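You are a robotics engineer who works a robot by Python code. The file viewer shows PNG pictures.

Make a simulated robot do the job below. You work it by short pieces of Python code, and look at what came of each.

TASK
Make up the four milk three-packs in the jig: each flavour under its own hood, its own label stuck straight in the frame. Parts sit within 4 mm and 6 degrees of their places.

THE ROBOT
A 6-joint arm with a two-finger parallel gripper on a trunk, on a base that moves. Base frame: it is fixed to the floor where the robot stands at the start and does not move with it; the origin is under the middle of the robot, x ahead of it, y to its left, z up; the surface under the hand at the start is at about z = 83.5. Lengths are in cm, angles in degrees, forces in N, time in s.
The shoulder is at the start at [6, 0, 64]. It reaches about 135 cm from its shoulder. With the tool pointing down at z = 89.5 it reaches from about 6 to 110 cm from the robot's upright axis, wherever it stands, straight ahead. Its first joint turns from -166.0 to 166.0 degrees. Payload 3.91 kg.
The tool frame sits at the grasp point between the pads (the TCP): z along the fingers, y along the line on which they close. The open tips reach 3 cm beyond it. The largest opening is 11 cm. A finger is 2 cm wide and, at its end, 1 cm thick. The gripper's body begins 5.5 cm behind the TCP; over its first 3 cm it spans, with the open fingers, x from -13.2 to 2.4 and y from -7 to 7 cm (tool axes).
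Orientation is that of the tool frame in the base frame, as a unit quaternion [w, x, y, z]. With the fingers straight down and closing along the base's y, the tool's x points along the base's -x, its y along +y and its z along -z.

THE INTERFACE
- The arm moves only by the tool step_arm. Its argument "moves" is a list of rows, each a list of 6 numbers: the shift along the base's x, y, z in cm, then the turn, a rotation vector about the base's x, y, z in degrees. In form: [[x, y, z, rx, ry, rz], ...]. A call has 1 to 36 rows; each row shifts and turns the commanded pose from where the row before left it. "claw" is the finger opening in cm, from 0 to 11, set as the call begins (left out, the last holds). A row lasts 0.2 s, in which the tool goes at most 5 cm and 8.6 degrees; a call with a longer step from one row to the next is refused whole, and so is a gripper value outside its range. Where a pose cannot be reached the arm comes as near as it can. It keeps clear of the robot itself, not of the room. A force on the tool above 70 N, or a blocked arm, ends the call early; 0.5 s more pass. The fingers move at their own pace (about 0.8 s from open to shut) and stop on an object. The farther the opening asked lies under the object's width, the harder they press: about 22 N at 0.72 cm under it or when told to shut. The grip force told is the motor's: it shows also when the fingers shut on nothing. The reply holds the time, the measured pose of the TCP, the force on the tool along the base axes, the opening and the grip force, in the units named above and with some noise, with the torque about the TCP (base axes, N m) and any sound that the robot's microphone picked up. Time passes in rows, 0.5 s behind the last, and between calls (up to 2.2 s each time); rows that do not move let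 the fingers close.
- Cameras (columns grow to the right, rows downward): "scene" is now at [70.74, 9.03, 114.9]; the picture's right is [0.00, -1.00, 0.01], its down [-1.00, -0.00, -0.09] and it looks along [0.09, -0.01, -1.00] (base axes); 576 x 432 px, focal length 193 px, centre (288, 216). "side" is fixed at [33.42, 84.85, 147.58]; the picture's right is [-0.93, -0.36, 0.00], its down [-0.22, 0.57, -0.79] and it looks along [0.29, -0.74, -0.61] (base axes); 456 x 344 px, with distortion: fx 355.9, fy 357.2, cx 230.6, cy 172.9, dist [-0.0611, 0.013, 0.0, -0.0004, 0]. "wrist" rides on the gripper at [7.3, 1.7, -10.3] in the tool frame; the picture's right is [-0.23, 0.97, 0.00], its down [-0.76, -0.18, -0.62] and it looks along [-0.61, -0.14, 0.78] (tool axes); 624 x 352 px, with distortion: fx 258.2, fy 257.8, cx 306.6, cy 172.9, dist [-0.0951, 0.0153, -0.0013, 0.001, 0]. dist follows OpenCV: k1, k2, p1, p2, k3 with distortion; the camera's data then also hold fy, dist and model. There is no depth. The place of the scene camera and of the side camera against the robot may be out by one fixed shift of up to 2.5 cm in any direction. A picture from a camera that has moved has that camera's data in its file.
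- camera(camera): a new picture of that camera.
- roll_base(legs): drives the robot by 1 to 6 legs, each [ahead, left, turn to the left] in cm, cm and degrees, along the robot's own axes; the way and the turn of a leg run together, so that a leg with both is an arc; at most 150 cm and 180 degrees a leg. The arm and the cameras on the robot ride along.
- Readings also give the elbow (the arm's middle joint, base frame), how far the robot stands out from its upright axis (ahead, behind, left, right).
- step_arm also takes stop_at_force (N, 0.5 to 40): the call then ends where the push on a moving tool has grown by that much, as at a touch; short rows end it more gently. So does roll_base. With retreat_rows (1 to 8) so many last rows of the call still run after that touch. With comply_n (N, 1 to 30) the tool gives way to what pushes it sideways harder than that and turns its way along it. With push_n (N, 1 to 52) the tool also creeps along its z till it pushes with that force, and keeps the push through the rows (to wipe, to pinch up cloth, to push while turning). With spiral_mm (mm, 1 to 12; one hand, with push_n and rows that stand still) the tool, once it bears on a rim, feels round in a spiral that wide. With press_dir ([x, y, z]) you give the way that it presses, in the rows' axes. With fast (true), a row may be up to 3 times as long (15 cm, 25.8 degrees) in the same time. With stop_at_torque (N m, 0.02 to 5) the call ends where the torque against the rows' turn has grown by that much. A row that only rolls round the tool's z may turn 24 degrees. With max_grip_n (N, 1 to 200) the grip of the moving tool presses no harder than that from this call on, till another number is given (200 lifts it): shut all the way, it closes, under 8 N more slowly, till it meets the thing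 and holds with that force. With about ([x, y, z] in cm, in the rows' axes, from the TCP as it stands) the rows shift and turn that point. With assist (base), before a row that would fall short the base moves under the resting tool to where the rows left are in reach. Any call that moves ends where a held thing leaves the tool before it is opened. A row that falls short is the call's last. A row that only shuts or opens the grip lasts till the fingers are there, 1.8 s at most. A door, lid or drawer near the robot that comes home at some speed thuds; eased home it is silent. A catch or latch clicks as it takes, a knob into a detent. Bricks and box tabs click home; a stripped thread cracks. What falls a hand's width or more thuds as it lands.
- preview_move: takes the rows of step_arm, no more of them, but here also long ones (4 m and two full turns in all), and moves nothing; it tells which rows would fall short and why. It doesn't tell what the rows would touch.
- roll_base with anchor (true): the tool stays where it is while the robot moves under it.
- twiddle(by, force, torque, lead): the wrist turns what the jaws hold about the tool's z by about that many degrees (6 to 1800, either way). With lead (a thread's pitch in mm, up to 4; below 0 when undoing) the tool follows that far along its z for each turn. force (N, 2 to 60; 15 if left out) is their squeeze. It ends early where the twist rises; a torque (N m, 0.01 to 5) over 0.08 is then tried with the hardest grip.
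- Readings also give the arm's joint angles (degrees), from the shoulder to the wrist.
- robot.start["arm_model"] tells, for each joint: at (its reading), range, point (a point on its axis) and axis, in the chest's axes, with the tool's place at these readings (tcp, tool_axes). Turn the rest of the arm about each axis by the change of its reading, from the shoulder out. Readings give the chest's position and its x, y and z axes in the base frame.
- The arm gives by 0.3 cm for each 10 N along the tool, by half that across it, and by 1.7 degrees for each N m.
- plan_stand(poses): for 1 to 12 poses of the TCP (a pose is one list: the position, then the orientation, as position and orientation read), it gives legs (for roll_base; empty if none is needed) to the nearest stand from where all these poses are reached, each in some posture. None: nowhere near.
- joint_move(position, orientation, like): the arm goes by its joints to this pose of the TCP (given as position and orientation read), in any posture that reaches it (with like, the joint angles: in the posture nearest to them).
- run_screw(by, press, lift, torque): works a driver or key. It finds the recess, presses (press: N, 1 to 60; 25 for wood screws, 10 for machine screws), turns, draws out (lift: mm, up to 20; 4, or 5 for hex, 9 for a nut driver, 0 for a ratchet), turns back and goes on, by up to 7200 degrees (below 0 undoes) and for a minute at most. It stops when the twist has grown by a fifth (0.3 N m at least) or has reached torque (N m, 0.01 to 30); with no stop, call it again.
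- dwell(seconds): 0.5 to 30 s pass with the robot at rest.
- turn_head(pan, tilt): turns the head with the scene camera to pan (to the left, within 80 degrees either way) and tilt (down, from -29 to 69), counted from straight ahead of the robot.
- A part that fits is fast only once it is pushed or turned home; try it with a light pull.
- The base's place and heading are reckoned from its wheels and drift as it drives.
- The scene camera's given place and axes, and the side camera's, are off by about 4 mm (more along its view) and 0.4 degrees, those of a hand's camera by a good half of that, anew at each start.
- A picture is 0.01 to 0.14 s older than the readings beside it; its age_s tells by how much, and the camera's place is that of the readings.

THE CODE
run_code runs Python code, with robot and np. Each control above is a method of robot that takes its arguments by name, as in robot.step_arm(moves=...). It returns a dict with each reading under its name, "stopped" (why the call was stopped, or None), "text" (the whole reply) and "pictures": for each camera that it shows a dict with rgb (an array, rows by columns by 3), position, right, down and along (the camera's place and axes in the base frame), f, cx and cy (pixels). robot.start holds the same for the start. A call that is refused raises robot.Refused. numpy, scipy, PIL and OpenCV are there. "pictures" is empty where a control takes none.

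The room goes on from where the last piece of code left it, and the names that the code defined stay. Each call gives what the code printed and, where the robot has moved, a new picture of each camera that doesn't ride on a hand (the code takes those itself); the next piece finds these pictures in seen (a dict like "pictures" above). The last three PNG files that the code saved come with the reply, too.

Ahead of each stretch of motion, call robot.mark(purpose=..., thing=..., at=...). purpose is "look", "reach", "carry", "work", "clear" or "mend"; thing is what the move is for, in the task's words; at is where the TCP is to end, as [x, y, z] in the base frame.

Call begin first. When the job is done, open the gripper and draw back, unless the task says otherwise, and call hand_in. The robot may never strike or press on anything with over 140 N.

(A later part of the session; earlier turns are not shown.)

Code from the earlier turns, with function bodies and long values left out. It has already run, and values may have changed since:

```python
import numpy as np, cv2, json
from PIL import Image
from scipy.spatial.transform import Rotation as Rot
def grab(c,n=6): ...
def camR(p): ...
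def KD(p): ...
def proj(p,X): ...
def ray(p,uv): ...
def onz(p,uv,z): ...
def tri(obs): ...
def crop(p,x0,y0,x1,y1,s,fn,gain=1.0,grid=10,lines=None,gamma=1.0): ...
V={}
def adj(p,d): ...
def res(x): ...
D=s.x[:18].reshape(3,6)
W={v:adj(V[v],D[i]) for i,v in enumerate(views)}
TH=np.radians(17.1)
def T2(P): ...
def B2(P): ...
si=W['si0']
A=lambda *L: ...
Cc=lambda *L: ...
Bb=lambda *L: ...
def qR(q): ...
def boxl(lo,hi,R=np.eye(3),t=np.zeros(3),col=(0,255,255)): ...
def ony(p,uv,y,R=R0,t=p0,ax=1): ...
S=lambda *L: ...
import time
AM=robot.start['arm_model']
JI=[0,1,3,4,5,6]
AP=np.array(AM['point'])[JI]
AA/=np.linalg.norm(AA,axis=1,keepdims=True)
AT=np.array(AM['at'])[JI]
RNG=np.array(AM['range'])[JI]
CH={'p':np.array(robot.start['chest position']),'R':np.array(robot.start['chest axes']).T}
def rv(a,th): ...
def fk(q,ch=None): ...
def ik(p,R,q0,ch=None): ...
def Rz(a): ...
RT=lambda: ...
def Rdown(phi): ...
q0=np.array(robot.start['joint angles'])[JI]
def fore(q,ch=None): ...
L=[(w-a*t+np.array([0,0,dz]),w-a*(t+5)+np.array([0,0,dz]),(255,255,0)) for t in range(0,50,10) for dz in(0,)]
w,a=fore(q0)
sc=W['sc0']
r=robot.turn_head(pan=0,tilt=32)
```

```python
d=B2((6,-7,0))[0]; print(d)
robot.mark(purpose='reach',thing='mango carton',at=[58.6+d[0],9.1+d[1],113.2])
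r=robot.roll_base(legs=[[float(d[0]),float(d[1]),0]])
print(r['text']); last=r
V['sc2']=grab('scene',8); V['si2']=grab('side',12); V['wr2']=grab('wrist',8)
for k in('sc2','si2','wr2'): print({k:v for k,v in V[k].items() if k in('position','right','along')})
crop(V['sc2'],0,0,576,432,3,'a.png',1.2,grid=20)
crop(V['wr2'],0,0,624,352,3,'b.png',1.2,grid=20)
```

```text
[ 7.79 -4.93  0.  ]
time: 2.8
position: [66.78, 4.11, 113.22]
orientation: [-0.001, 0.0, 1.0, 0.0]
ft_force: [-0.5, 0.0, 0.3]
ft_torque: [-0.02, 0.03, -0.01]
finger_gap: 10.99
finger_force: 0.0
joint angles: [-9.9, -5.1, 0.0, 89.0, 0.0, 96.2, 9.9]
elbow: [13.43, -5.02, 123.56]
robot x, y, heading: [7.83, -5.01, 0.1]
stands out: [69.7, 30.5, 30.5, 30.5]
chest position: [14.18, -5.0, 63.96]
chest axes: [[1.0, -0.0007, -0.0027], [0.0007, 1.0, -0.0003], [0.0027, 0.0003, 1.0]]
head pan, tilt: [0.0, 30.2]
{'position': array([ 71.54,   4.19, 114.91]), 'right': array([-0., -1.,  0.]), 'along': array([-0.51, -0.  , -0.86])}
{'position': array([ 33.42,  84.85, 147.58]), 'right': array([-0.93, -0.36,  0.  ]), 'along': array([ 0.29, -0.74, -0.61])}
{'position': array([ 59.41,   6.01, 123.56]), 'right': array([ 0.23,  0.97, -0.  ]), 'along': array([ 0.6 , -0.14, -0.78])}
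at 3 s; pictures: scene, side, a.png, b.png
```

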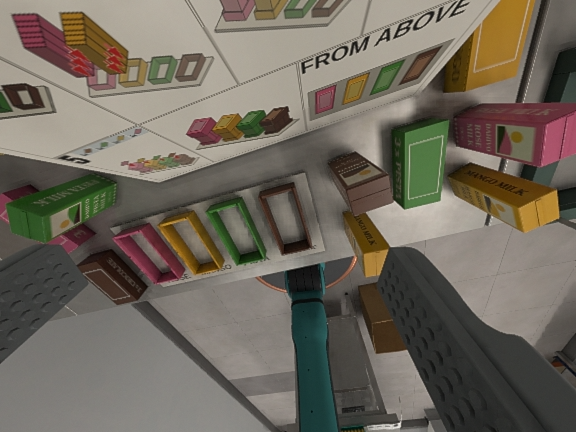

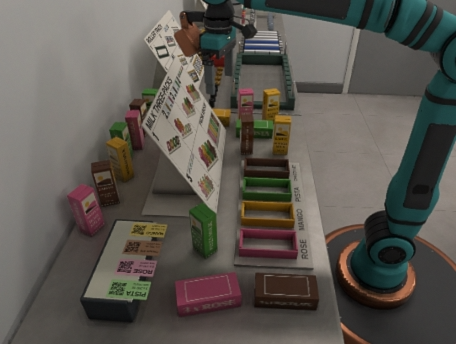

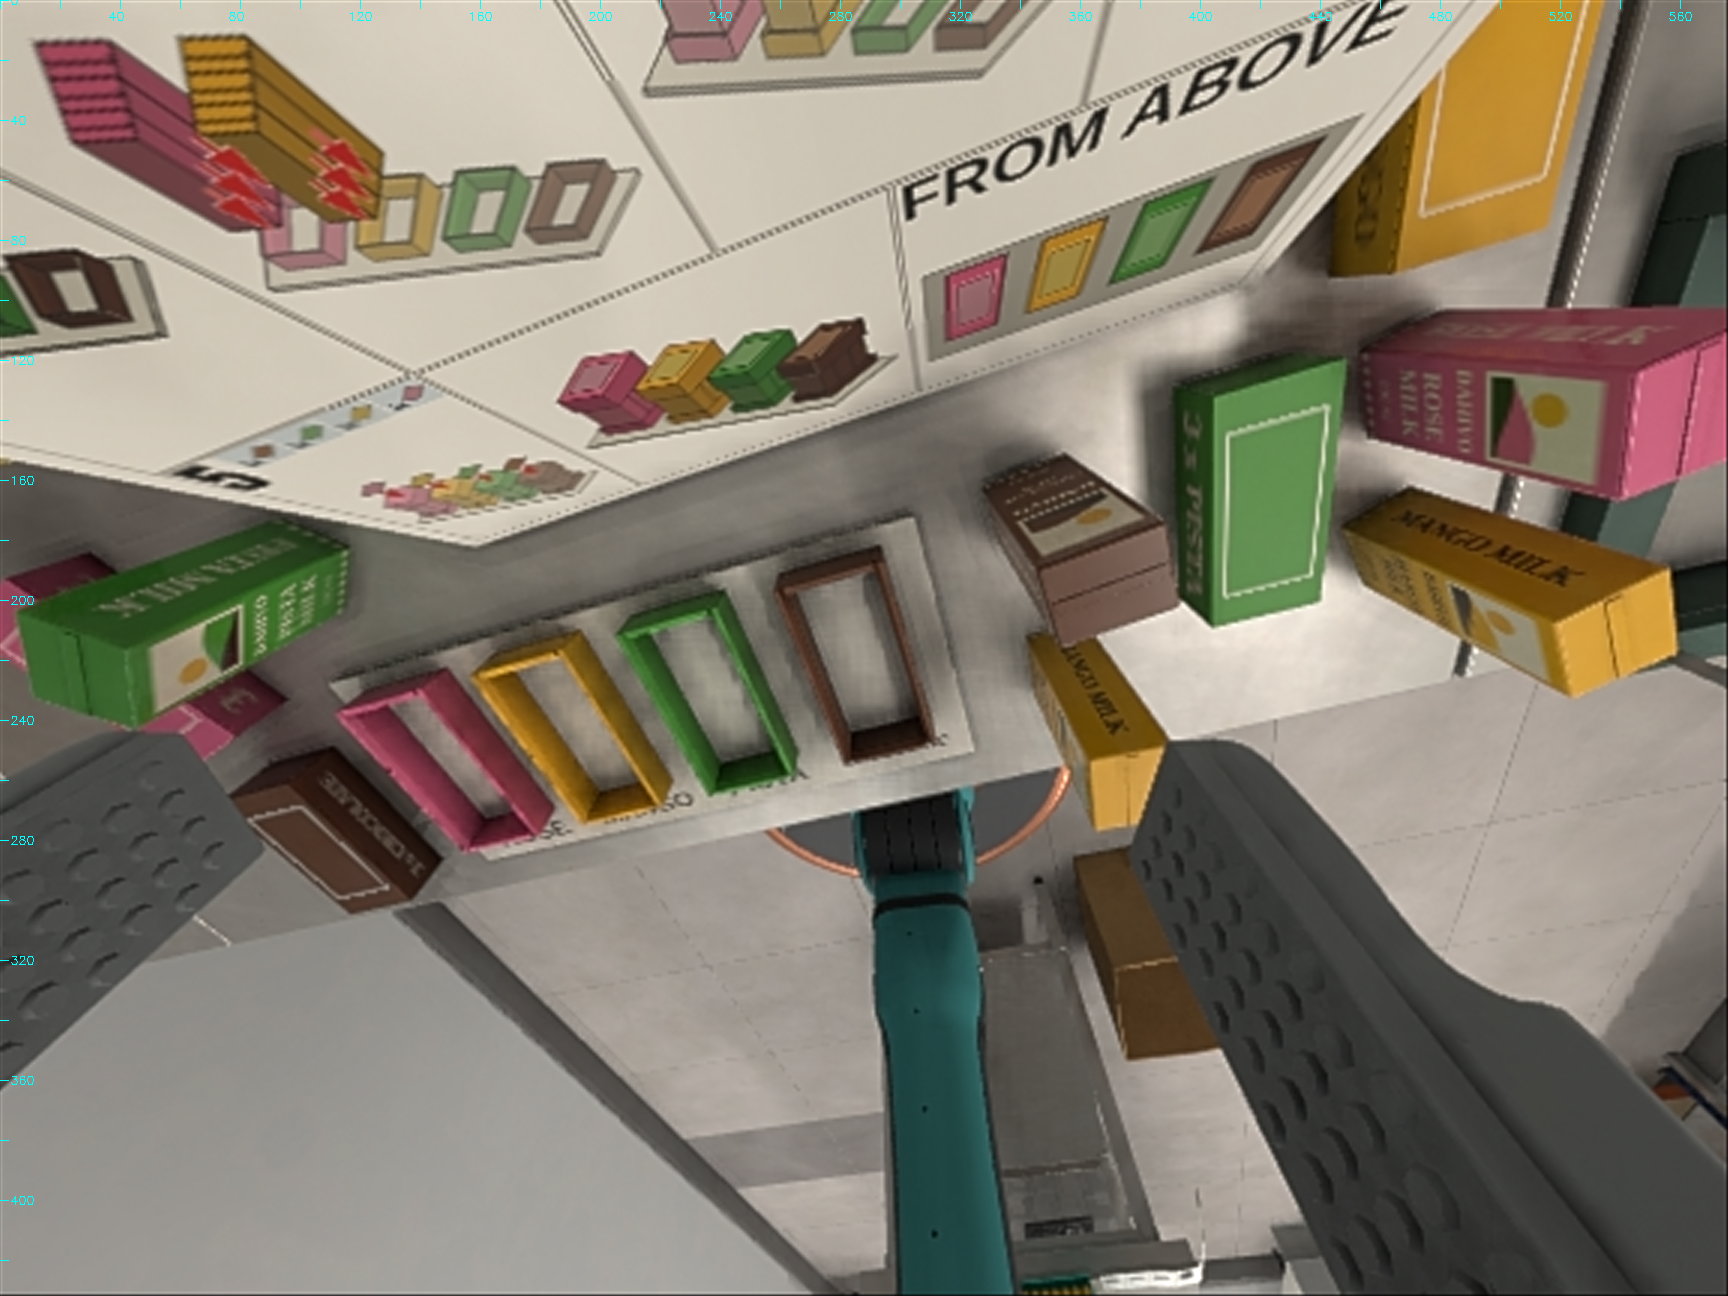

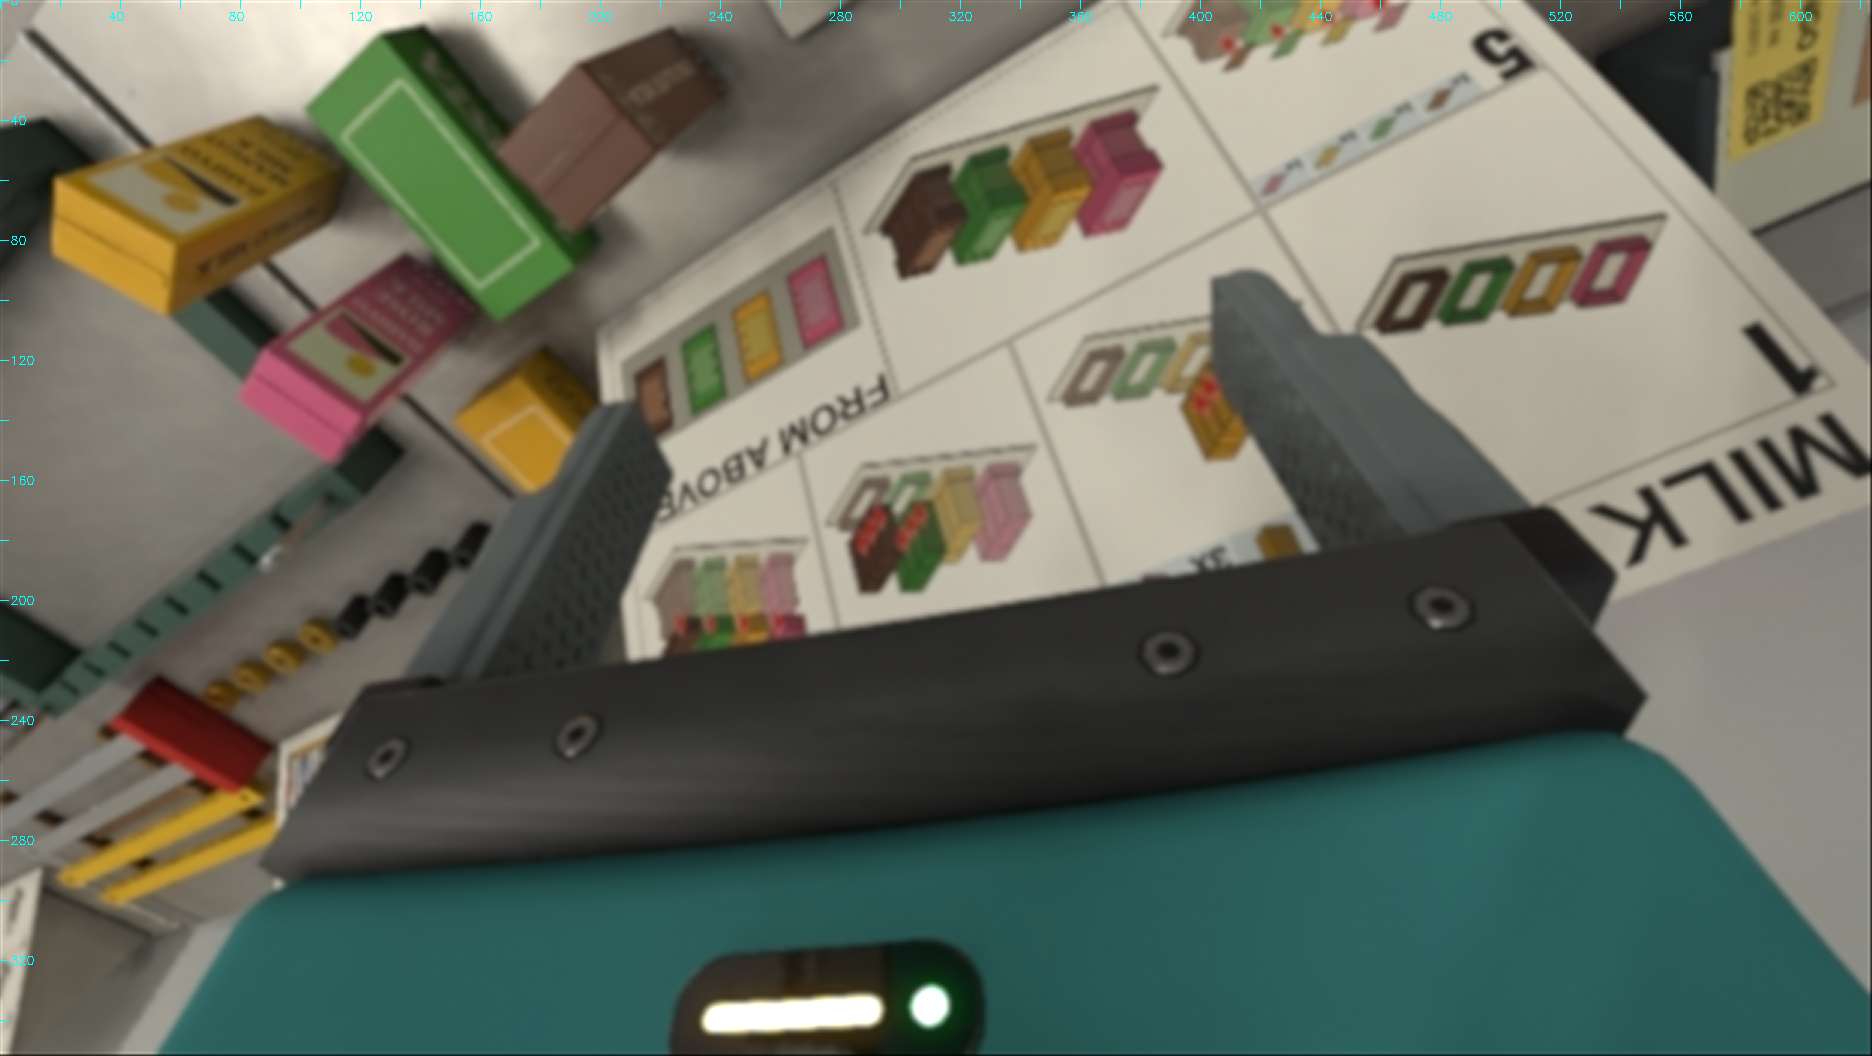

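```python
src=r'''
from scipy.ndimage import map_coordinates, gaussian_filter
import copy
PR={}; PRI={}
def setp(n,v,s=None):
    PR[n]=float(v)
    if s is not None: PRI[n]=(float(v),s)
def pv(P,n,k): return np.array([P[n+'.'+c] for c in k])
def rvec(d): 
    a=np.linalg.norm(d)
    return np.eye(3) if a<1e-12 else rv(d/a,np.radians(a))
VW={}
def addview(name,p,objs,tool=None,gap=11,old=False,w=1.0):
    "tool=(pos,R) in table axes"
    q={k:p[k] for k in p if k!='rgb'}; q['rgb']=p['rgb'].astype(np.float32)
    q['pos0']=T2(p['position'])[0]; q['R0']=camR(p)@RT(); q['objs']=list(objs); q['tool']=tool; q['gap']=gap; q['old']=old; q['w']=w
    q['sm']=np.stack([gaussian_filter(q['rgb'][...,c],0.6) for c in range(3)],-1); q['id']=name
    if p['name']!='side':
        for c in 'xyz': setp(name+'.'+c,0,0.04)
        for c in 'abc': setp(name+'.'+c,0,0.06)
    VW[name]=q; return q
def cam(P,q):
    n=q['name']; R=q['R0']; pos=q['pos0']
    if n=='side': pos=pos+pv(P,'side','xyz'); R=rvec(pv(P,'side','abc'))@R
    else:
        pos=pos+R.T@pv(P,n,'xyz'); 
        if n=='scene' and q['tool'] is not None: pos=pos+q['tool'][1]@pv(P,'scT','xyz')+pv(P,'scB','xyz')
        R=rvec(pv(P,n,'abc'))@R
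        if q['id']+'.x' in P: pos=pos+pv(P,q['id'],'xyz'); R=rvec(pv(P,q['id'],'abc'))@R
        if q['old']:
            Z=Rz(P['old.c']); pos=Z@(pos-[55,0,0])+[55+P['old.x'],P['old.y'],P['old.z']]; R=R@Z.T
    c={k:q[k] for k in('f','fy','cx','cy','dist','rgb') if k in q}; c['position']=pos; c['right'],c['down'],c['along']=R; c['R']=R
    c['cx']=q['cx']+P.get(n+'.cx',0); c['cy']=q['cy']+P.get(n+'.cy',0)
    return c
def camR(p):
    if 'R' in p: return p['R']
    M=np.array([p['right'],p['down'],p['along']],float); u,s,vt=np.linalg.svd(M); return u@vt
OB={}
def addobj(n,kind,x,y,c,z=0,held=False,a=0,b=0,tilt=1e-3,zs=1e-3):
    OB[n]={'kind':kind,'held':held}
    setp(n+'.x',x,3);setp(n+'.y',y,3);setp(n+'.c',c,20);setp(n+'.z',z,zs);setp(n+'.a',a,tilt);setp(n+'.b',b,tilt)
def opose(P,n,q=None):
    o=OB[n]; R=rvec(np.array([P[n+'.a'],P[n+'.b'],0]))@Rz(P[n+'.c']); t=pv(P,n,'xyz')
    if o['held']:
        tp,tR=q['tool']; F=tR@np.diag([1,-1,-1.]); return F@R,tp+F@t     # hand axes: x=tool x, z up
    return R,t
def boxes(P,n,q=None):
    "list of (R,t,half,edgemask) ; origin of cartons/hoods is the top centre"
    o=OB[n]; k=o['kind']; R,t=opose(P,n,q); zt=P['tab.z']
    if k in('carton','hood'):
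        L,Wd,H=pv(P,k,'lwh')
        if not o['held']: t=t+[0,0,zt+H]
        out=[(R,t-R@[0,0,H/2],np.array([L,Wd,H])/2,'all')]
        if k=='hood': out.append((R,t+R@[0,0,0.001],np.array([P['frame.l']/2,P['frame.w']/2,0.001]),'line'))
        return out
    if k=='jig':
        z0=zt+P['jig.t']; t=t+[0,0,z0]; out=[]
        for i in range(4): out.append((R,t+R@[0,(1.5-i)*P['jig.p'],P['jig.h']/2],np.array([P['jig.l'],P['jig.w'],P['jig.h']])/2,'all'))
        out.append((R,t+R@[P['plate.x'],P['plate.y'],-P['jig.t']/2],np.array([P['plate.l'],P['plate.w'],P['jig.t']])/2,'none'))
        return out
    if k=='label':
        if not o['held']: t=t+[0,0,P['label.z']]
        return [(R,t,np.array([P['label.l']/2,P['label.w']/2,0.001]),'top')]
    if k=='sign':
        R2=R@rv(np.array([0,1.,0]),np.radians(-P['sign.e'])); t=t+[0,0,P['sign.z0']]
        return [(R2,t+R2@[P['sign.h']/2,0,-0.05],np.array([P['sign.h']/2,P['sign.w']/2,0.05]),'top')]
    if k=='block': return [(R,t+[0,0,(zt+P['label.z']-0.1)/2],np.array([4.6,10.3,(P['label.z']-0.1-zt)/2]),'none')]
SG=np.array([[x,y,z] for x in(-1,1) for y in(-1,1) for z in(-1,1)],float)
ED=[(i,j) for i in range(8) for j in range(i+1,8) if bin(i^j).count('1')==1]
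def handboxes(q):
    if q['tool'] is None: return []
    tp,R=q['tool']; g=q['gap']/2; B=[((-1.15,g-0.1,-5.5),(1.15,g+1.5,3.15)),((-1.15,-g-1.5,-5.5),(1.15,-g+0.1,3.15)),((-2.5,-7,-10),(2.5,7,-5.4))]
    if q['name']=='side': B+=[((-12,-4.5,-14),(10.5,4.5,-3.5)),((-6,-6,-27),(6,6,-10))]
    return [(R,tp+R@((np.array(a)+b)/2),(np.array(b)-np.array(a))/2,'none') for a,b in B]
def hits(o,X,bx,shrink):
    R,t,h,_=bx; h=np.maximum(h-shrink,1e-4) if shrink>0 else h-shrink; o_=R.T@(o-t); d=(X-o)@R; d=np.where(np.abs(d)<1e-9,1e-9,d)
    t1=(-h-o_)/d; t2=(h-o_)/d; tn=np.minimum(t1,t2).max(1); tf=np.maximum(t1,t2).min(1); L=np.linalg.norm(d,axis=1)
    return (tn<tf)&(tf>0)&(tn<1-0.25/L)
def samples(P,q,only=None,step=3.0):
    c=cam(P,q); allb=[(n,i,b) for n in q['objs'] for i,b in enumerate(boxes(P,n,q))]+[('hand',0,b) for b in handboxes(q)]
    H,Wd=q['rgb'].shape[:2]; out=[]
    for n,i,b in allb:
        R,t,h,m=b
        if m=='none' or (only is not None and n not in only): continue
        ol=R.T@(c['position']-t)
        for a_,b_ in ED:
            A_,B_=SG[a_],SG[b_]
            if m in('top','line') and not(A_[2]>0 and B_[2]>0): continue
            ax=[k for k in range(3) if A_[k]==B_[k]]
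            vis=[A_[k]*ol[k]>h[k] for k in ax]
            if m=='all' and not any(vis): continue
            if m=='line' and ol[2]<0.3: continue
            Ln=np.linalg.norm((A_-B_)*h); e=min(0.2,0.4/Ln)
            ts=np.linspace(e,1-e,max(4,int(Ln*8))); Lc=A_+(B_-A_)*ts[:,None]; X=(Lc*h)@R.T+t
            Y=(X-c['position'])@c['R'].T; ok=(Y[:,2]>0.5)&(np.hypot(Y[:,0],Y[:,1])<(1.9 if q['name']=='scene' else 1.6)*Y[:,2])
            if not ok.any(): continue
            Lc,X=Lc[ok],X[ok]; uv=proj(c,X); d=proj(c,X+0.01*(R@((B_-A_)*h))/Ln)-uv; d/=np.linalg.norm(d,axis=1,keepdims=True)+1e-12
            ok=(uv[:,0]>4)&(uv[:,0]<Wd-5)&(uv[:,1]>4)&(uv[:,1]<H-5)
            for n2,i2,b2 in allb:
                if n2==n and (i2==i or OB[n]['kind']=='hood'): continue
                if b2[3]=='line' or not ok.any(): continue
                ok&=~hits(c['position'],X,b2,-0.12 if n2 not in('jig','block') else 0.02)
            if not ok.any(): continue
            # skip edges of faces seen nearly edge-on
            if m=='all':
                for k,vv in zip(ax,vis):
                    if vv:
                        k2=[j for j in ax if j!=k][0]; L2=Lc.copy(); L2[:,k2]*=-1; X2=(L2*h)@R.T+t
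                        if (((X2-c['position'])@c['R'][2])>0.3).all():
                            du=proj(c,X2)-uv; ok&=np.abs(du[:,0]*d[:,1]-du[:,1]*d[:,0])>3.0
            idx=[];lastp=None
            for j in np.nonzero(ok)[0]:
                if lastp is None or np.linalg.norm(uv[j]-lastp)>=step: idx.append(j); lastp=uv[j]
            if len(idx)<2: continue
            out.append(dict(n=n,i=i,L=Lc[idx],uv=uv[idx],nr=np.c_[-d[idx,1],d[idx,0]],m=m,sil=(m!='all' or not all(vis)),bot=(A_[2]<0 and B_[2]<0)))
    return out
def measure(q,S,rad):
    out=[]; o=np.arange(-rad-1.5,rad+1.51,0.25)
    for s_ in S:
        xy=s_['uv'][:,None,:]+s_['nr'][:,None,:]*o[None,:,None]; tg=np.c_[s_['nr'][:,1],-s_['nr'][:,0]][:,None,:]
        I=np.mean([np.stack([map_coordinates(q['sm'][...,c],[(xy+k*tg)[...,1],(xy+k*tg)[...,0]],order=1,mode='nearest') for c in range(3)],-1) for k in(-1,0,1)],0)
        if s_['m']=='line':
            g=I.sum(-1); G=np.zeros_like(g); G[:,6:-6]=np.maximum(0,g[:,6:-6]-np.maximum(g[:,:-12],g[:,12:])*0.5-np.minimum(g[:,:-12],g[:,12:])*0.5)/3
        else:
            dI=np.zeros_like(I); dI[:,2:-2]=I[:,4:]-I[:,:-4]; ch=dI-dI.mean(-1,keepdims=True)
            G=np.sqrt((ch**2).sum(-1)*4+(dI.mean(-1)**2)*(0.5 if s_['sil'] else 2))
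        Gw=G*np.exp(-0.5*(o/(rad*1.0))**2); Gw[:,:6]=0; Gw[:,-6:]=0
        j=Gw.argmax(1); off=np.zeros(len(j)); ok=np.zeros(len(j),bool); st=np.zeros(len(j))
        for a,jj in enumerate(j):
            if jj<6 or jj>len(o)-7: continue
            while 3<jj<len(o)-4 and max(G[a,jj+1],G[a,jj-1])>G[a,jj]: jj+=1 if G[a,jj+1]>G[a,jj-1] else -1
            if jj<5 or jj>len(o)-6: continue
            wv=np.maximum(G[a,jj-4:jj+5]-0.6*G[a,jj],0)
            if G[a,jj]>5: off[a]=(wv*o[jj-4:jj+5]).sum()/wv.sum(); ok[a]=True; st[a]=G[a,jj]
        if ok.sum()<2: continue
        wgt=np.minimum(1,st[ok]/15)*(0.6 if s_['bot'] else 1)*q['w']*min(1,np.sqrt(12/ok.sum()))
        out.append(dict(n=s_['n'],i=s_['i'],L=s_['L'][ok],nr=s_['nr'][ok],m=s_['uv'][ok]+s_['nr'][ok]*off[ok,None],w=wgt))
    return out
def vres(P,q,M):
    if not M: return np.zeros(0)
    c=cam(P,q); bx={n:boxes(P,n,q) for n in {m['n'] for m in M}}
    X=np.vstack([(m['L']*bx[m['n']][m['i']][2])@bx[m['n']][m['i']][0].T+bx[m['n']][m['i']][1] for m in M])
    return ((proj(c,X)-np.vstack([m['m'] for m in M]))*np.vstack([m['nr'] for m in M])).sum(1)
def fit(views,free,rads=(4,3,2,1.5),only=None,sig=0.8,verbose=True):
    free=[k for k in PR if k in PRI and PRI[k][1]>2e-3 and any(k==f or k.startswith(f+'.') for f in free)]
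    for rad in rads:
        Ms={v:measure(VW[v],samples(PR,VW[v],only),rad) for v in views}
        for it in range(3):
            Hs=np.diag([1/PRI[k][1]**2 for k in free]); g=np.array([(PR[k]-PRI[k][0])/PRI[k][1]**2 for k in free]); st={}
            for v in views:
                M=Ms[v]; q=VW[v]
                if not M: continue
                r0=vres(PR,q,M); w=np.concatenate([m['w'] for m in M])**2/sig**2/(1+(r0/(0.35*rad))**2); J=np.zeros((len(r0),len(free))); ns={m['n'] for m in M}
                for a,k in enumerate(free):
                    pre=k.split('.')[0]
                    if (pre in VW and pre!=v) or (pre in OB and pre not in ns) or (pre in('side','scene','wrist') and pre!=q['name']): continue
                    PR[k]+=1e-3; J[:,a]=(vres(PR,q,M)-r0)/1e-3; PR[k]-=1e-3
                Hs+=J.T@(J*w[:,None]); g+=J.T@(w*r0); st[v]=(len(r0),round(float(np.median(np.abs(r0))),2))
            dx=-np.linalg.solve(Hs,g)
            for k,d in zip(free,dx): PR[k]+=d
    if verbose: print('fit',st)
    return dict(zip(free,np.sqrt(np.diag(np.linalg.inv(Hs)))))
def show(v,fn,box=None,s=3,gain=1.2,only=None,extra=None,gamma=1.0):
    q=VW[v]; c=cam(PR,q); H,Wd=q['rgb'].shape[:2]; x0,y0,x1,y1=box or (0,0,Wd,H)
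    o=crop(c,x0,y0,x1,y1,s,None,gain,grid=20 if s<5 else 10,lines=extra,gamma=gamma)
    for s_ in samples(PR,q,only,step=6/s):
        for p_ in (s_['uv']-[x0,y0])*s: cv2.circle(o,(int(round(p_[0]*16)),int(round(p_[1]*16))),14,(0,255,255),-1,cv2.LINE_AA,4)
    if fn: Image.fromarray(o).save(fn)
    return o
def pp(*ns,sd=None):
    for n in ns: print(n,' '.join(f"{k.split('.')[1]}={PR[k]:.2f}"+(f"({sd[k]:.2f})" if sd and k in sd else '') for k in PR if k.startswith(n+'.') and (PRI.get(k,(0,1))[1]>2e-3 or PR[k]!=0)))
def toolT(r): return T2(r['position'])[0],RT().T@qR(r['orientation'])
'''
open('lib1.py','w').write(src); exec(src)
setp('tab.z',83.5,0.3)
for k,v in dict(l=4.65,w=3.6,h=11.75).items(): setp('carton.'+k,v,0.3)
for k,v in dict(l=12.1,w=5.55,h=4.0).items(): setp('hood.'+k,v,0.3)
setp('frame.l',8.4,0.3);setp('frame.w',4.3,0.3)
addobj('jig','jig',51.45,0.95,0)
for k,v in dict(t=0.7,p=9.7,h=3.3,l=12.7,w=5.7).items(): setp('jig.'+k,v,0.4)
for k,v in dict(x=-1.2,y=0,l=17.3,w=38.8).items(): setp('plate.'+k,v)
addobj('sign','sign',64.45,-15.1,0.7)
for k,v in dict(e=60,z0=84.2,h=29.7,w=41.5).items(): setp('sign.'+k,v,1)
addobj('block','block',81.5,24.7,0)
setp('label.z',90.35,0.3);setp('label.l',7.7,0.3);setp('label.w',3.85,0.3)
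for n,v in dict(LY=17.2,LB=22.2,LP=27.25,LG=32.2).items(): addobj(n,'label',77.6,v,0)
for n,(u,v,c) in dict(P1=(93.9,11.28,68),B1=(92.88,1.41,22),Y1=(92.3,-9.28,-32),G1=(94.55,-17.67,89),P2=(92.7,-25.36,98),B2=(93.16,-33.22,83),G2=(91.27,-41.84,0),G3=(65.63,16.09,-44),P3=(58.42,-43.54,15),Y3=(49.75,-43.91,21),Y2=(46.9,-25.05,-1),B3=(57.5,-24.95,95)).items(): addobj(n,'carton',u,v,c)
for n,(u,v,c) in dict(HP=(63.45,29,15.5),HB=(48.2,27.4,0),HG=(55.1,-35.15,0),HY=(72,-45,0)).items(): addobj(n,'hood',u,v,c)
for n in('scene','wrist'):
    for c in 'xyz': setp(n+'.'+c,0,0.35 if n=='scene' else 0.2)
    for c in 'abc': setp(n+'.'+c,0,0.4 if n=='scene' else 0.25)
    setp(n+'.cx',-0.5 if n=='scene' else 0,0.5); setp(n+'.cy',-0.5 if n=='scene' else 0,0.5)
for c,v in zip('xyz',(0.4,-2.0,0)): setp('scT.'+c,v,1.5); setp('scB.'+c,0,0.01)
for c,v in zip('xyz',T2(D[2,:3])[0]): setp('side.'+c,v,1.5)
for c,v in zip('abc',Rot.from_matrix(camR(W['si0'])@camR(V['si0']).T).as_rotvec(degrees=True)): setp('side.'+c,v,0.5)
for c in 'xyc': setp('old.'+c,0,0.5)
setp('old.z',0,0.05)
NOW=list(OB)
t0=toolT(robot.start); t2=toolT(last)
addview('sc0',V['sc0'],NOW,t0,old=True);addview('sc1',V['sc1'],NOW,t0,old=True);addview('wr0',V['wr0'],NOW,t0,old=True)
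addview('sc2',V['sc2'],NOW,t2);addview('wr2',V['wr2'],NOW,t2);addview('si2',V['si2'],NOW,t2)
c=cam(PR,VW['sc0']); print('HY',onz(c,[(464,218),(498.5,208.5),(482,159)],87.5))
show('sc2','a.png');show('wr2','b.png');show('si2','c.png',(50,50,340,330),5)
```

```text
HY [[ 63.83 -39.19  87.5 ]
 [ 63.64 -44.53  87.5 ]
 [ 71.21 -45.06  87.5 ]]
at 3 s; pictures: a.png, b.png, c.png
```

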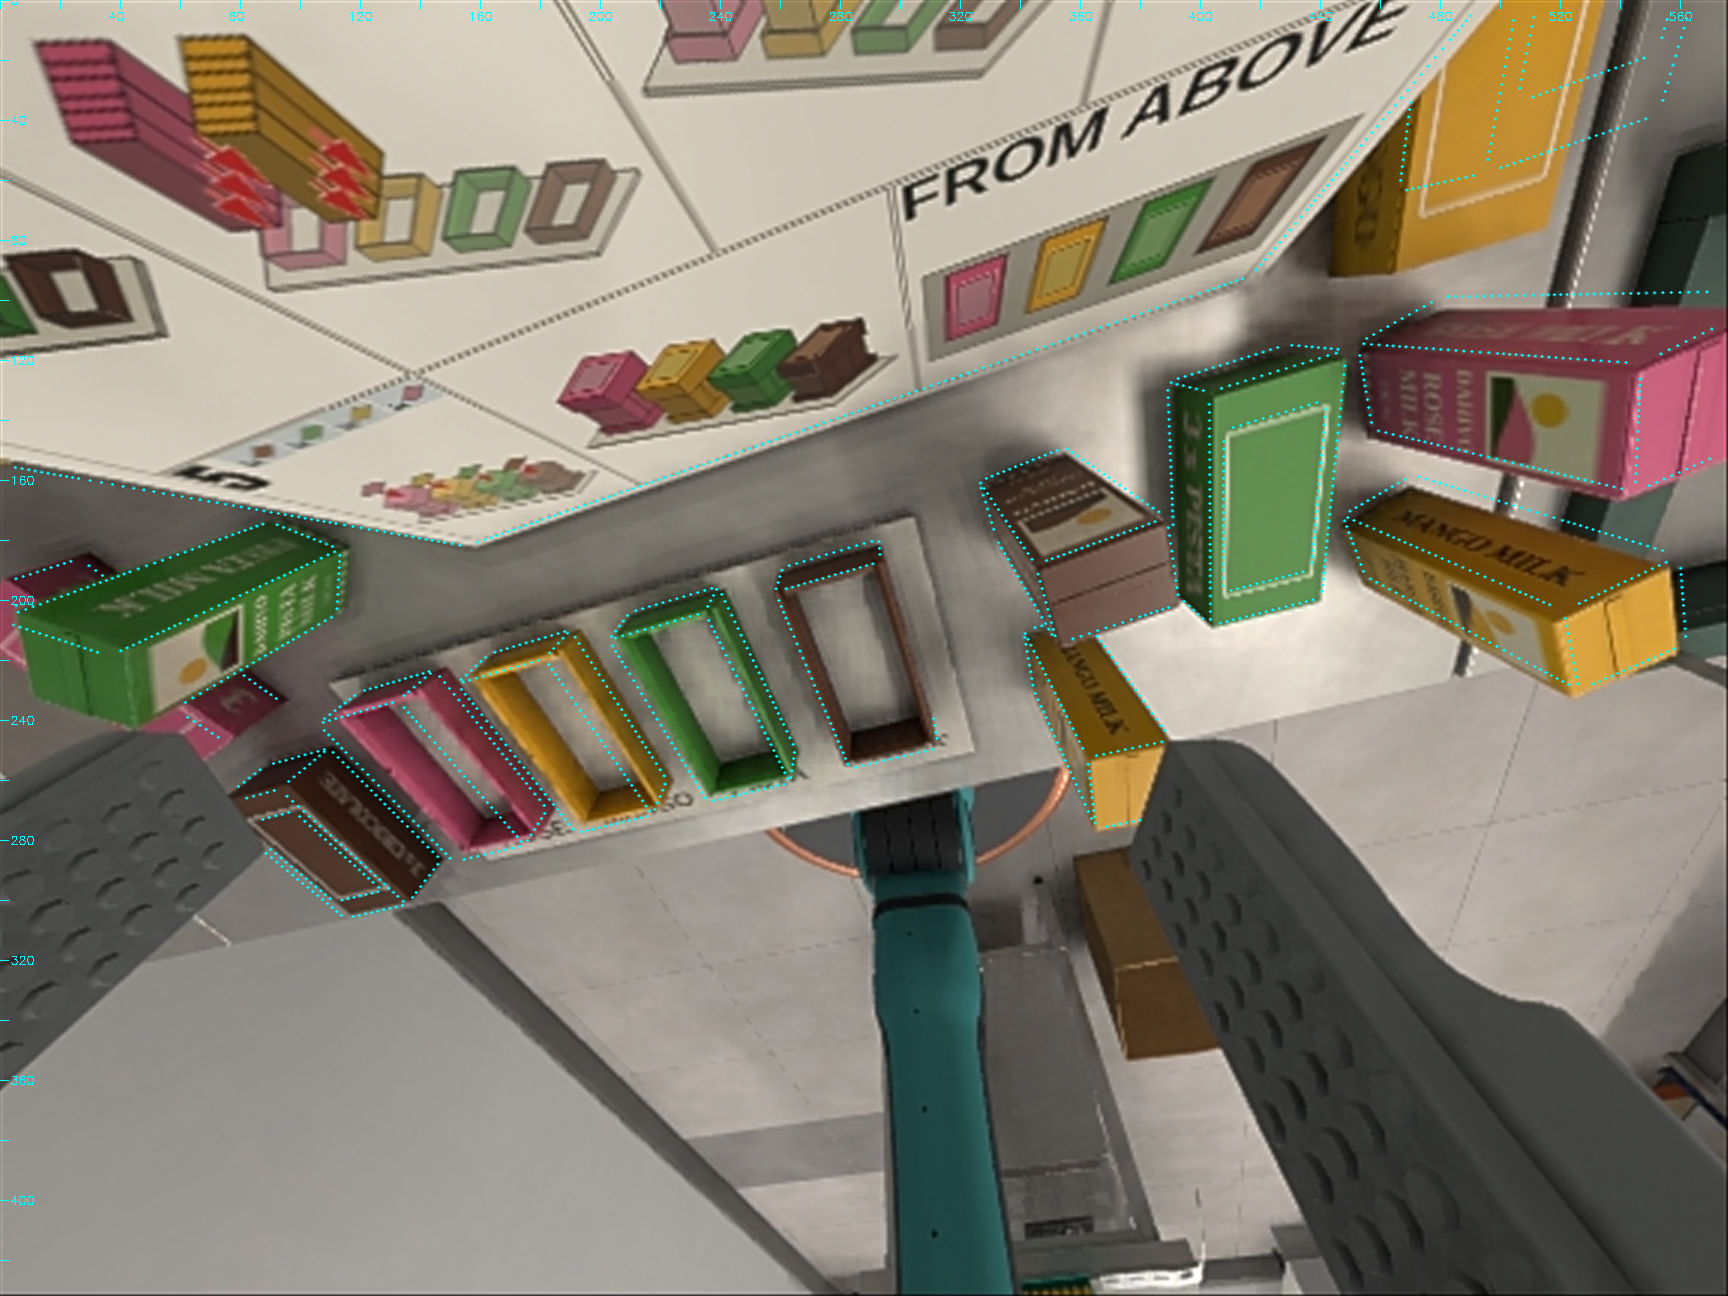

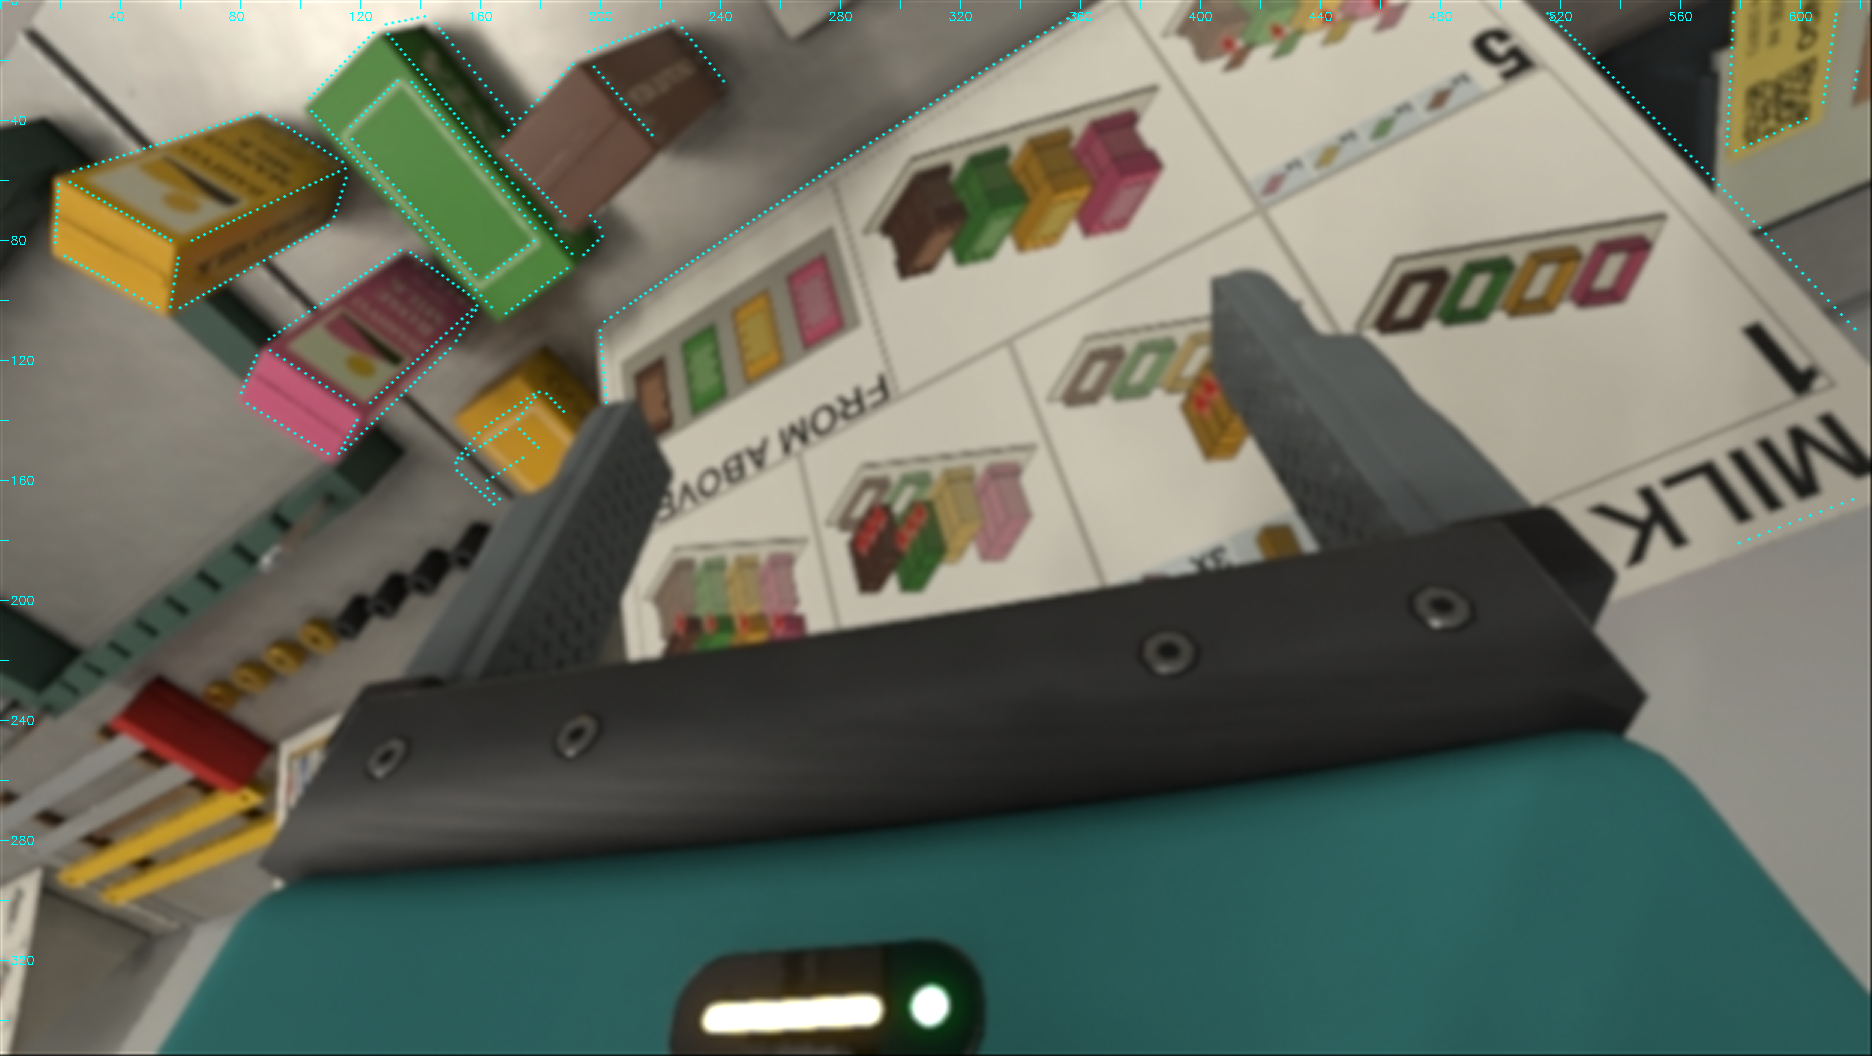

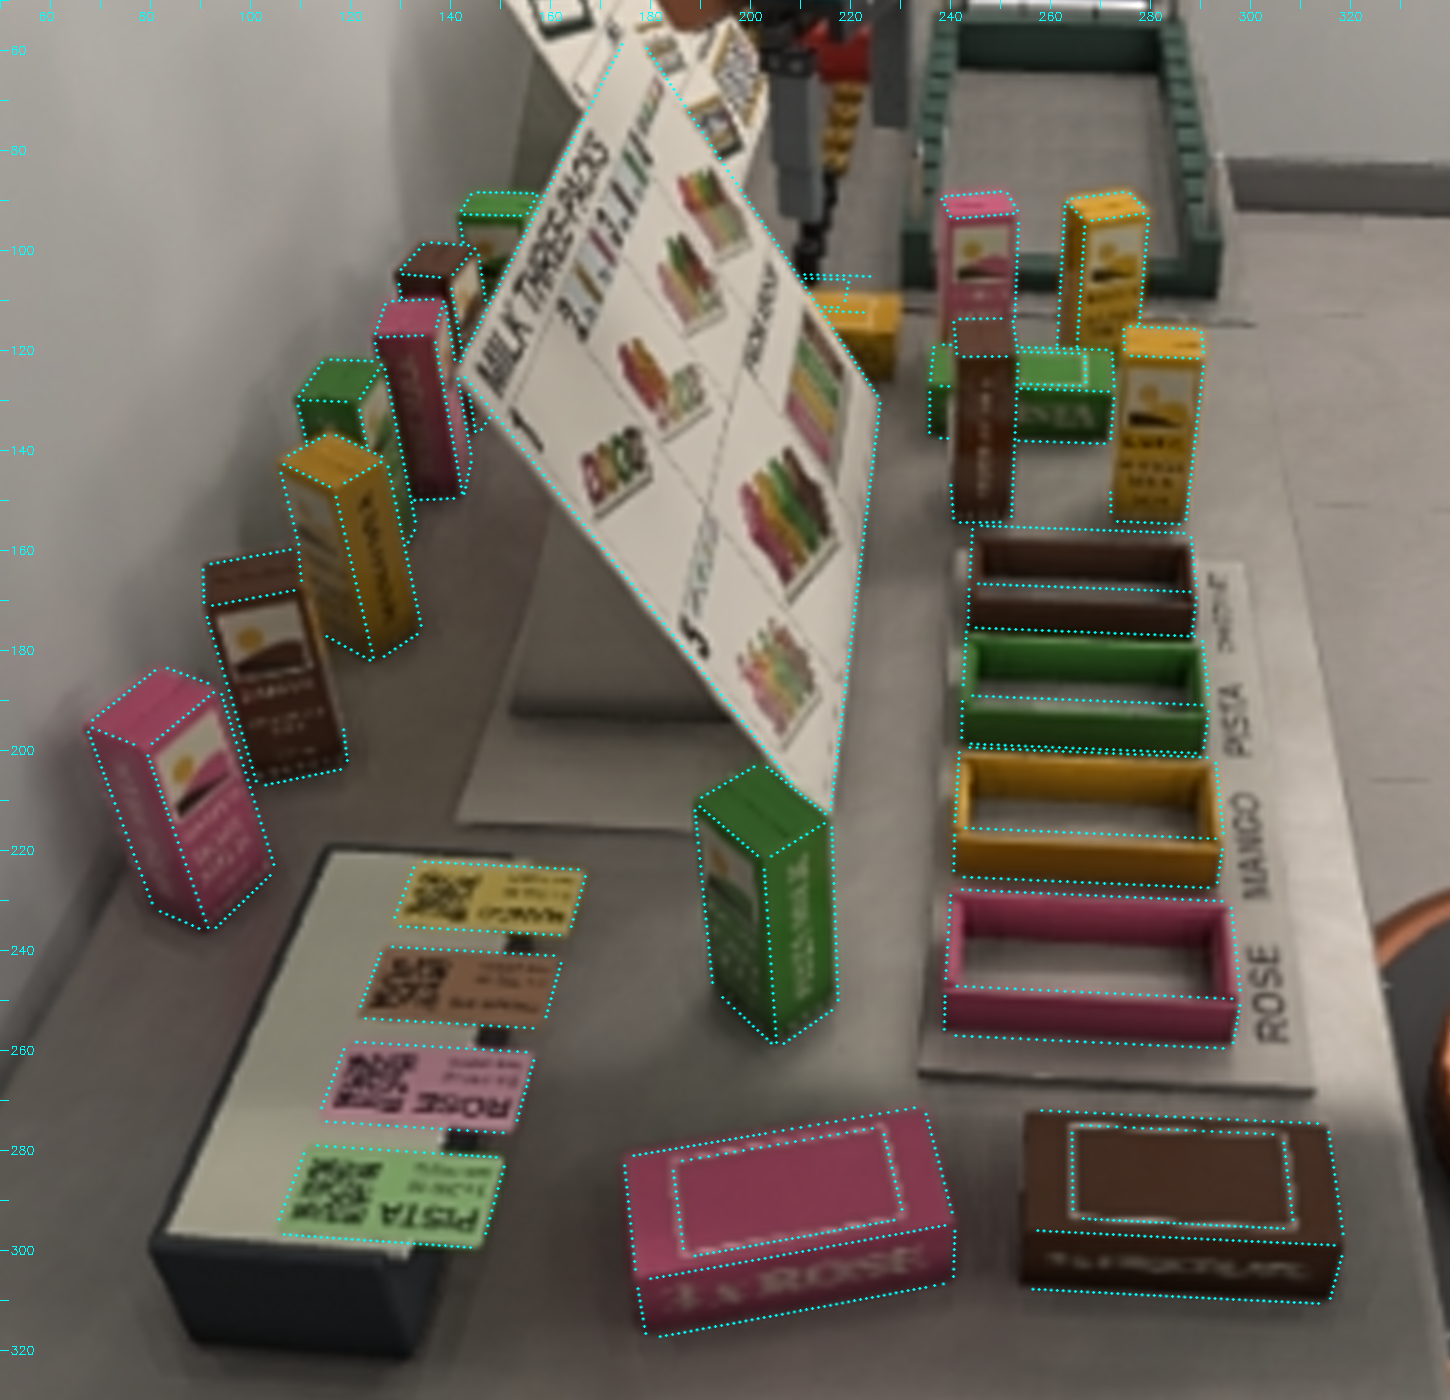

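```python
addobj('HY','hood',69.75,-42.2,-3); setp('jig.h',2.9,0.4)
allv=['sc0','sc1','wr0','sc2','wr2','si2']
t=time.time()
ALL=['tab','carton','hood','frame','jig','sign','label','scene','wrist','scT','side','old']+[n for n in NOW if n!='block']+allv
sd=fit(allv,ALL,rads=(5,4,3,2,1.5,1.5))
print(time.time()-t)
pp(*ALL,sd=sd)
show('sc2','a.png');show('sc0','b.png');show('si2','c.png',(50,50,340,330),5)
```

```text
fit {'sc0': (1305, 0.12), 'sc1': (1198, 0.15), 'wr0': (751, 0.19), 'sc2': (1261, 0.14), 'wr2': (566, 0.21), 'si2': (1142, 0.17)}
36.0589702129364
tab z=83.49(0.19)
carton l=4.65(0.03) w=3.63(0.02) h=11.75(0.07)
hood l=12.19(0.07) w=5.56(0.03) h=3.82(0.03)
frame l=8.54(0.05) w=4.30(0.03)
jig x=51.52(0.20) y=0.56(0.21) c=-0.13(0.12) t=0.83(0.05) p=9.46(0.05) h=2.53(0.04) l=12.78(0.07) w=6.14(0.04)
sign x=64.55(0.20) y=-15.56(0.20) c=0.94(0.13) e=59.83(0.11) z0=83.91(0.20) h=29.99(0.18) w=42.03(0.24)
label z=90.42(0.17) l=7.68(0.05) w=3.85(0.03)
scene x=-0.01(0.34) y=0.20(0.09) z=-0.39(0.11) a=-0.32(0.07) b=-0.25(0.06) c=0.43(0.10) cx=-0.84(0.23) cy=-0.71(0.25)
wrist x=0.02(0.19) y=-0.04(0.18) z=-0.01(0.18) a=0.01(0.10) b=0.12(0.09) c=0.25(0.09) cx=-0.04(0.38) cy=-0.25(0.42)
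scT x=0.06(0.23) y=-1.94(0.39) z=0.15(0.20)
side x=-0.33(0.28) y=-2.23(0.47) z=-0.52(0.29) a=0.02(0.06) b=-0.39(0.12) c=-0.14(0.11)
old x=0.10(0.06) y=-0.03(0.06) c=-0.03(0.06) z=0.05(0.03)
jig x=51.52(0.20) y=0.56(0.21) c=-0.13(0.12) t=0.83(0.05) p=9.46(0.05) h=2.53(0.04) l=12.78(0.07) w=6.14(0.04)
sign x=64.55(0.20) y=-15.56(0.20) c=0.94(0.13) e=59.83(0.11) z0=83.91(0.20) h=29.99(0.18) w=42.03(0.24)
LY x=77.76(0.23) y=16.96(0.25) c=-0.06(0.45)
LB x=77.68(0.23) y=21.95(0.27) c=0.10(0.51)
LP x=77.70(0.23) y=26.93(0.29) c=0.46(0.74)
LG x=77.73(0.24) y=32.11(0.31) c=4.15(1.09)
P1 x=94.17(0.29) y=11.03(0.26) c=69.36(1.63)
B1 x=92.77(0.29) y=2.04(0.27) c=17.95(3.43)
Y1 x=92.45(0.28) y=-9.49(0.26) c=-34.25(1.94)
G1 x=94.70(0.29) y=-18.07(0.29) c=87.43(1.90)
P2 x=92.81(0.29) y=-25.64(0.31) c=97.10(1.50)
B2 x=93.37(0.30) y=-33.54(0.36) c=85.44(2.59)
G2 x=91.35(0.33) y=-41.82(0.39) c=-3.73(7.40)
G3 x=65.85(0.21) y=15.49(0.24) c=-44.53(0.33)
P3 x=58.57(0.21) y=-43.94(0.27) c=11.51(0.44)
Y3 x=49.72(0.21) y=-44.33(0.27) c=22.35(0.32)
Y2 x=46.89(0.21) y=-25.45(0.21) c=-1.93(0.33)
B3 x=57.61(0.20) y=-25.30(0.21) c=96.45(0.33)
HP x=63.62(0.21) y=28.46(0.29) c=14.67(0.31)
HB x=48.23(0.22) y=26.93(0.28) c=0.10(0.33)
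HG x=55.21(0.20) y=-35.76(0.24) c=-0.14(0.18)
HY x=70.12(0.21) y=-42.88(0.27) c=-0.73(0.32)
sc0 x=-0.01(0.04) y=-0.00(0.03) z=-0.00(0.04) a=0.01(0.05) b=-0.03(0.05) c=0.01(0.04)
sc1 x=0.02(0.04) y=0.01(0.03) z=-0.02(0.03) a=-0.03(0.05) b=0.00(0.05) c=-0.01(0.04)
wr0 x=-0.01(0.04) y=-0.01(0.04) z=0.05(0.03) a=0.01(0.05) b=0.01(0.05) c=-0.00(0.05)
sc2 x=-0.01(0.04) y=-0.01(0.04) z=0.02(0.03) a=0.01(0.05) b=0.02(0.05) c=0.00(0.05)
wr2 x=0.00(0.04) y=0.01(0.04) z=-0.05(0.03) a=-0.01(0.05) b=-0.01(0.05) c=0.02(0.05)
si2
at 3 s; pictures: a.png, b.png, c.png
```

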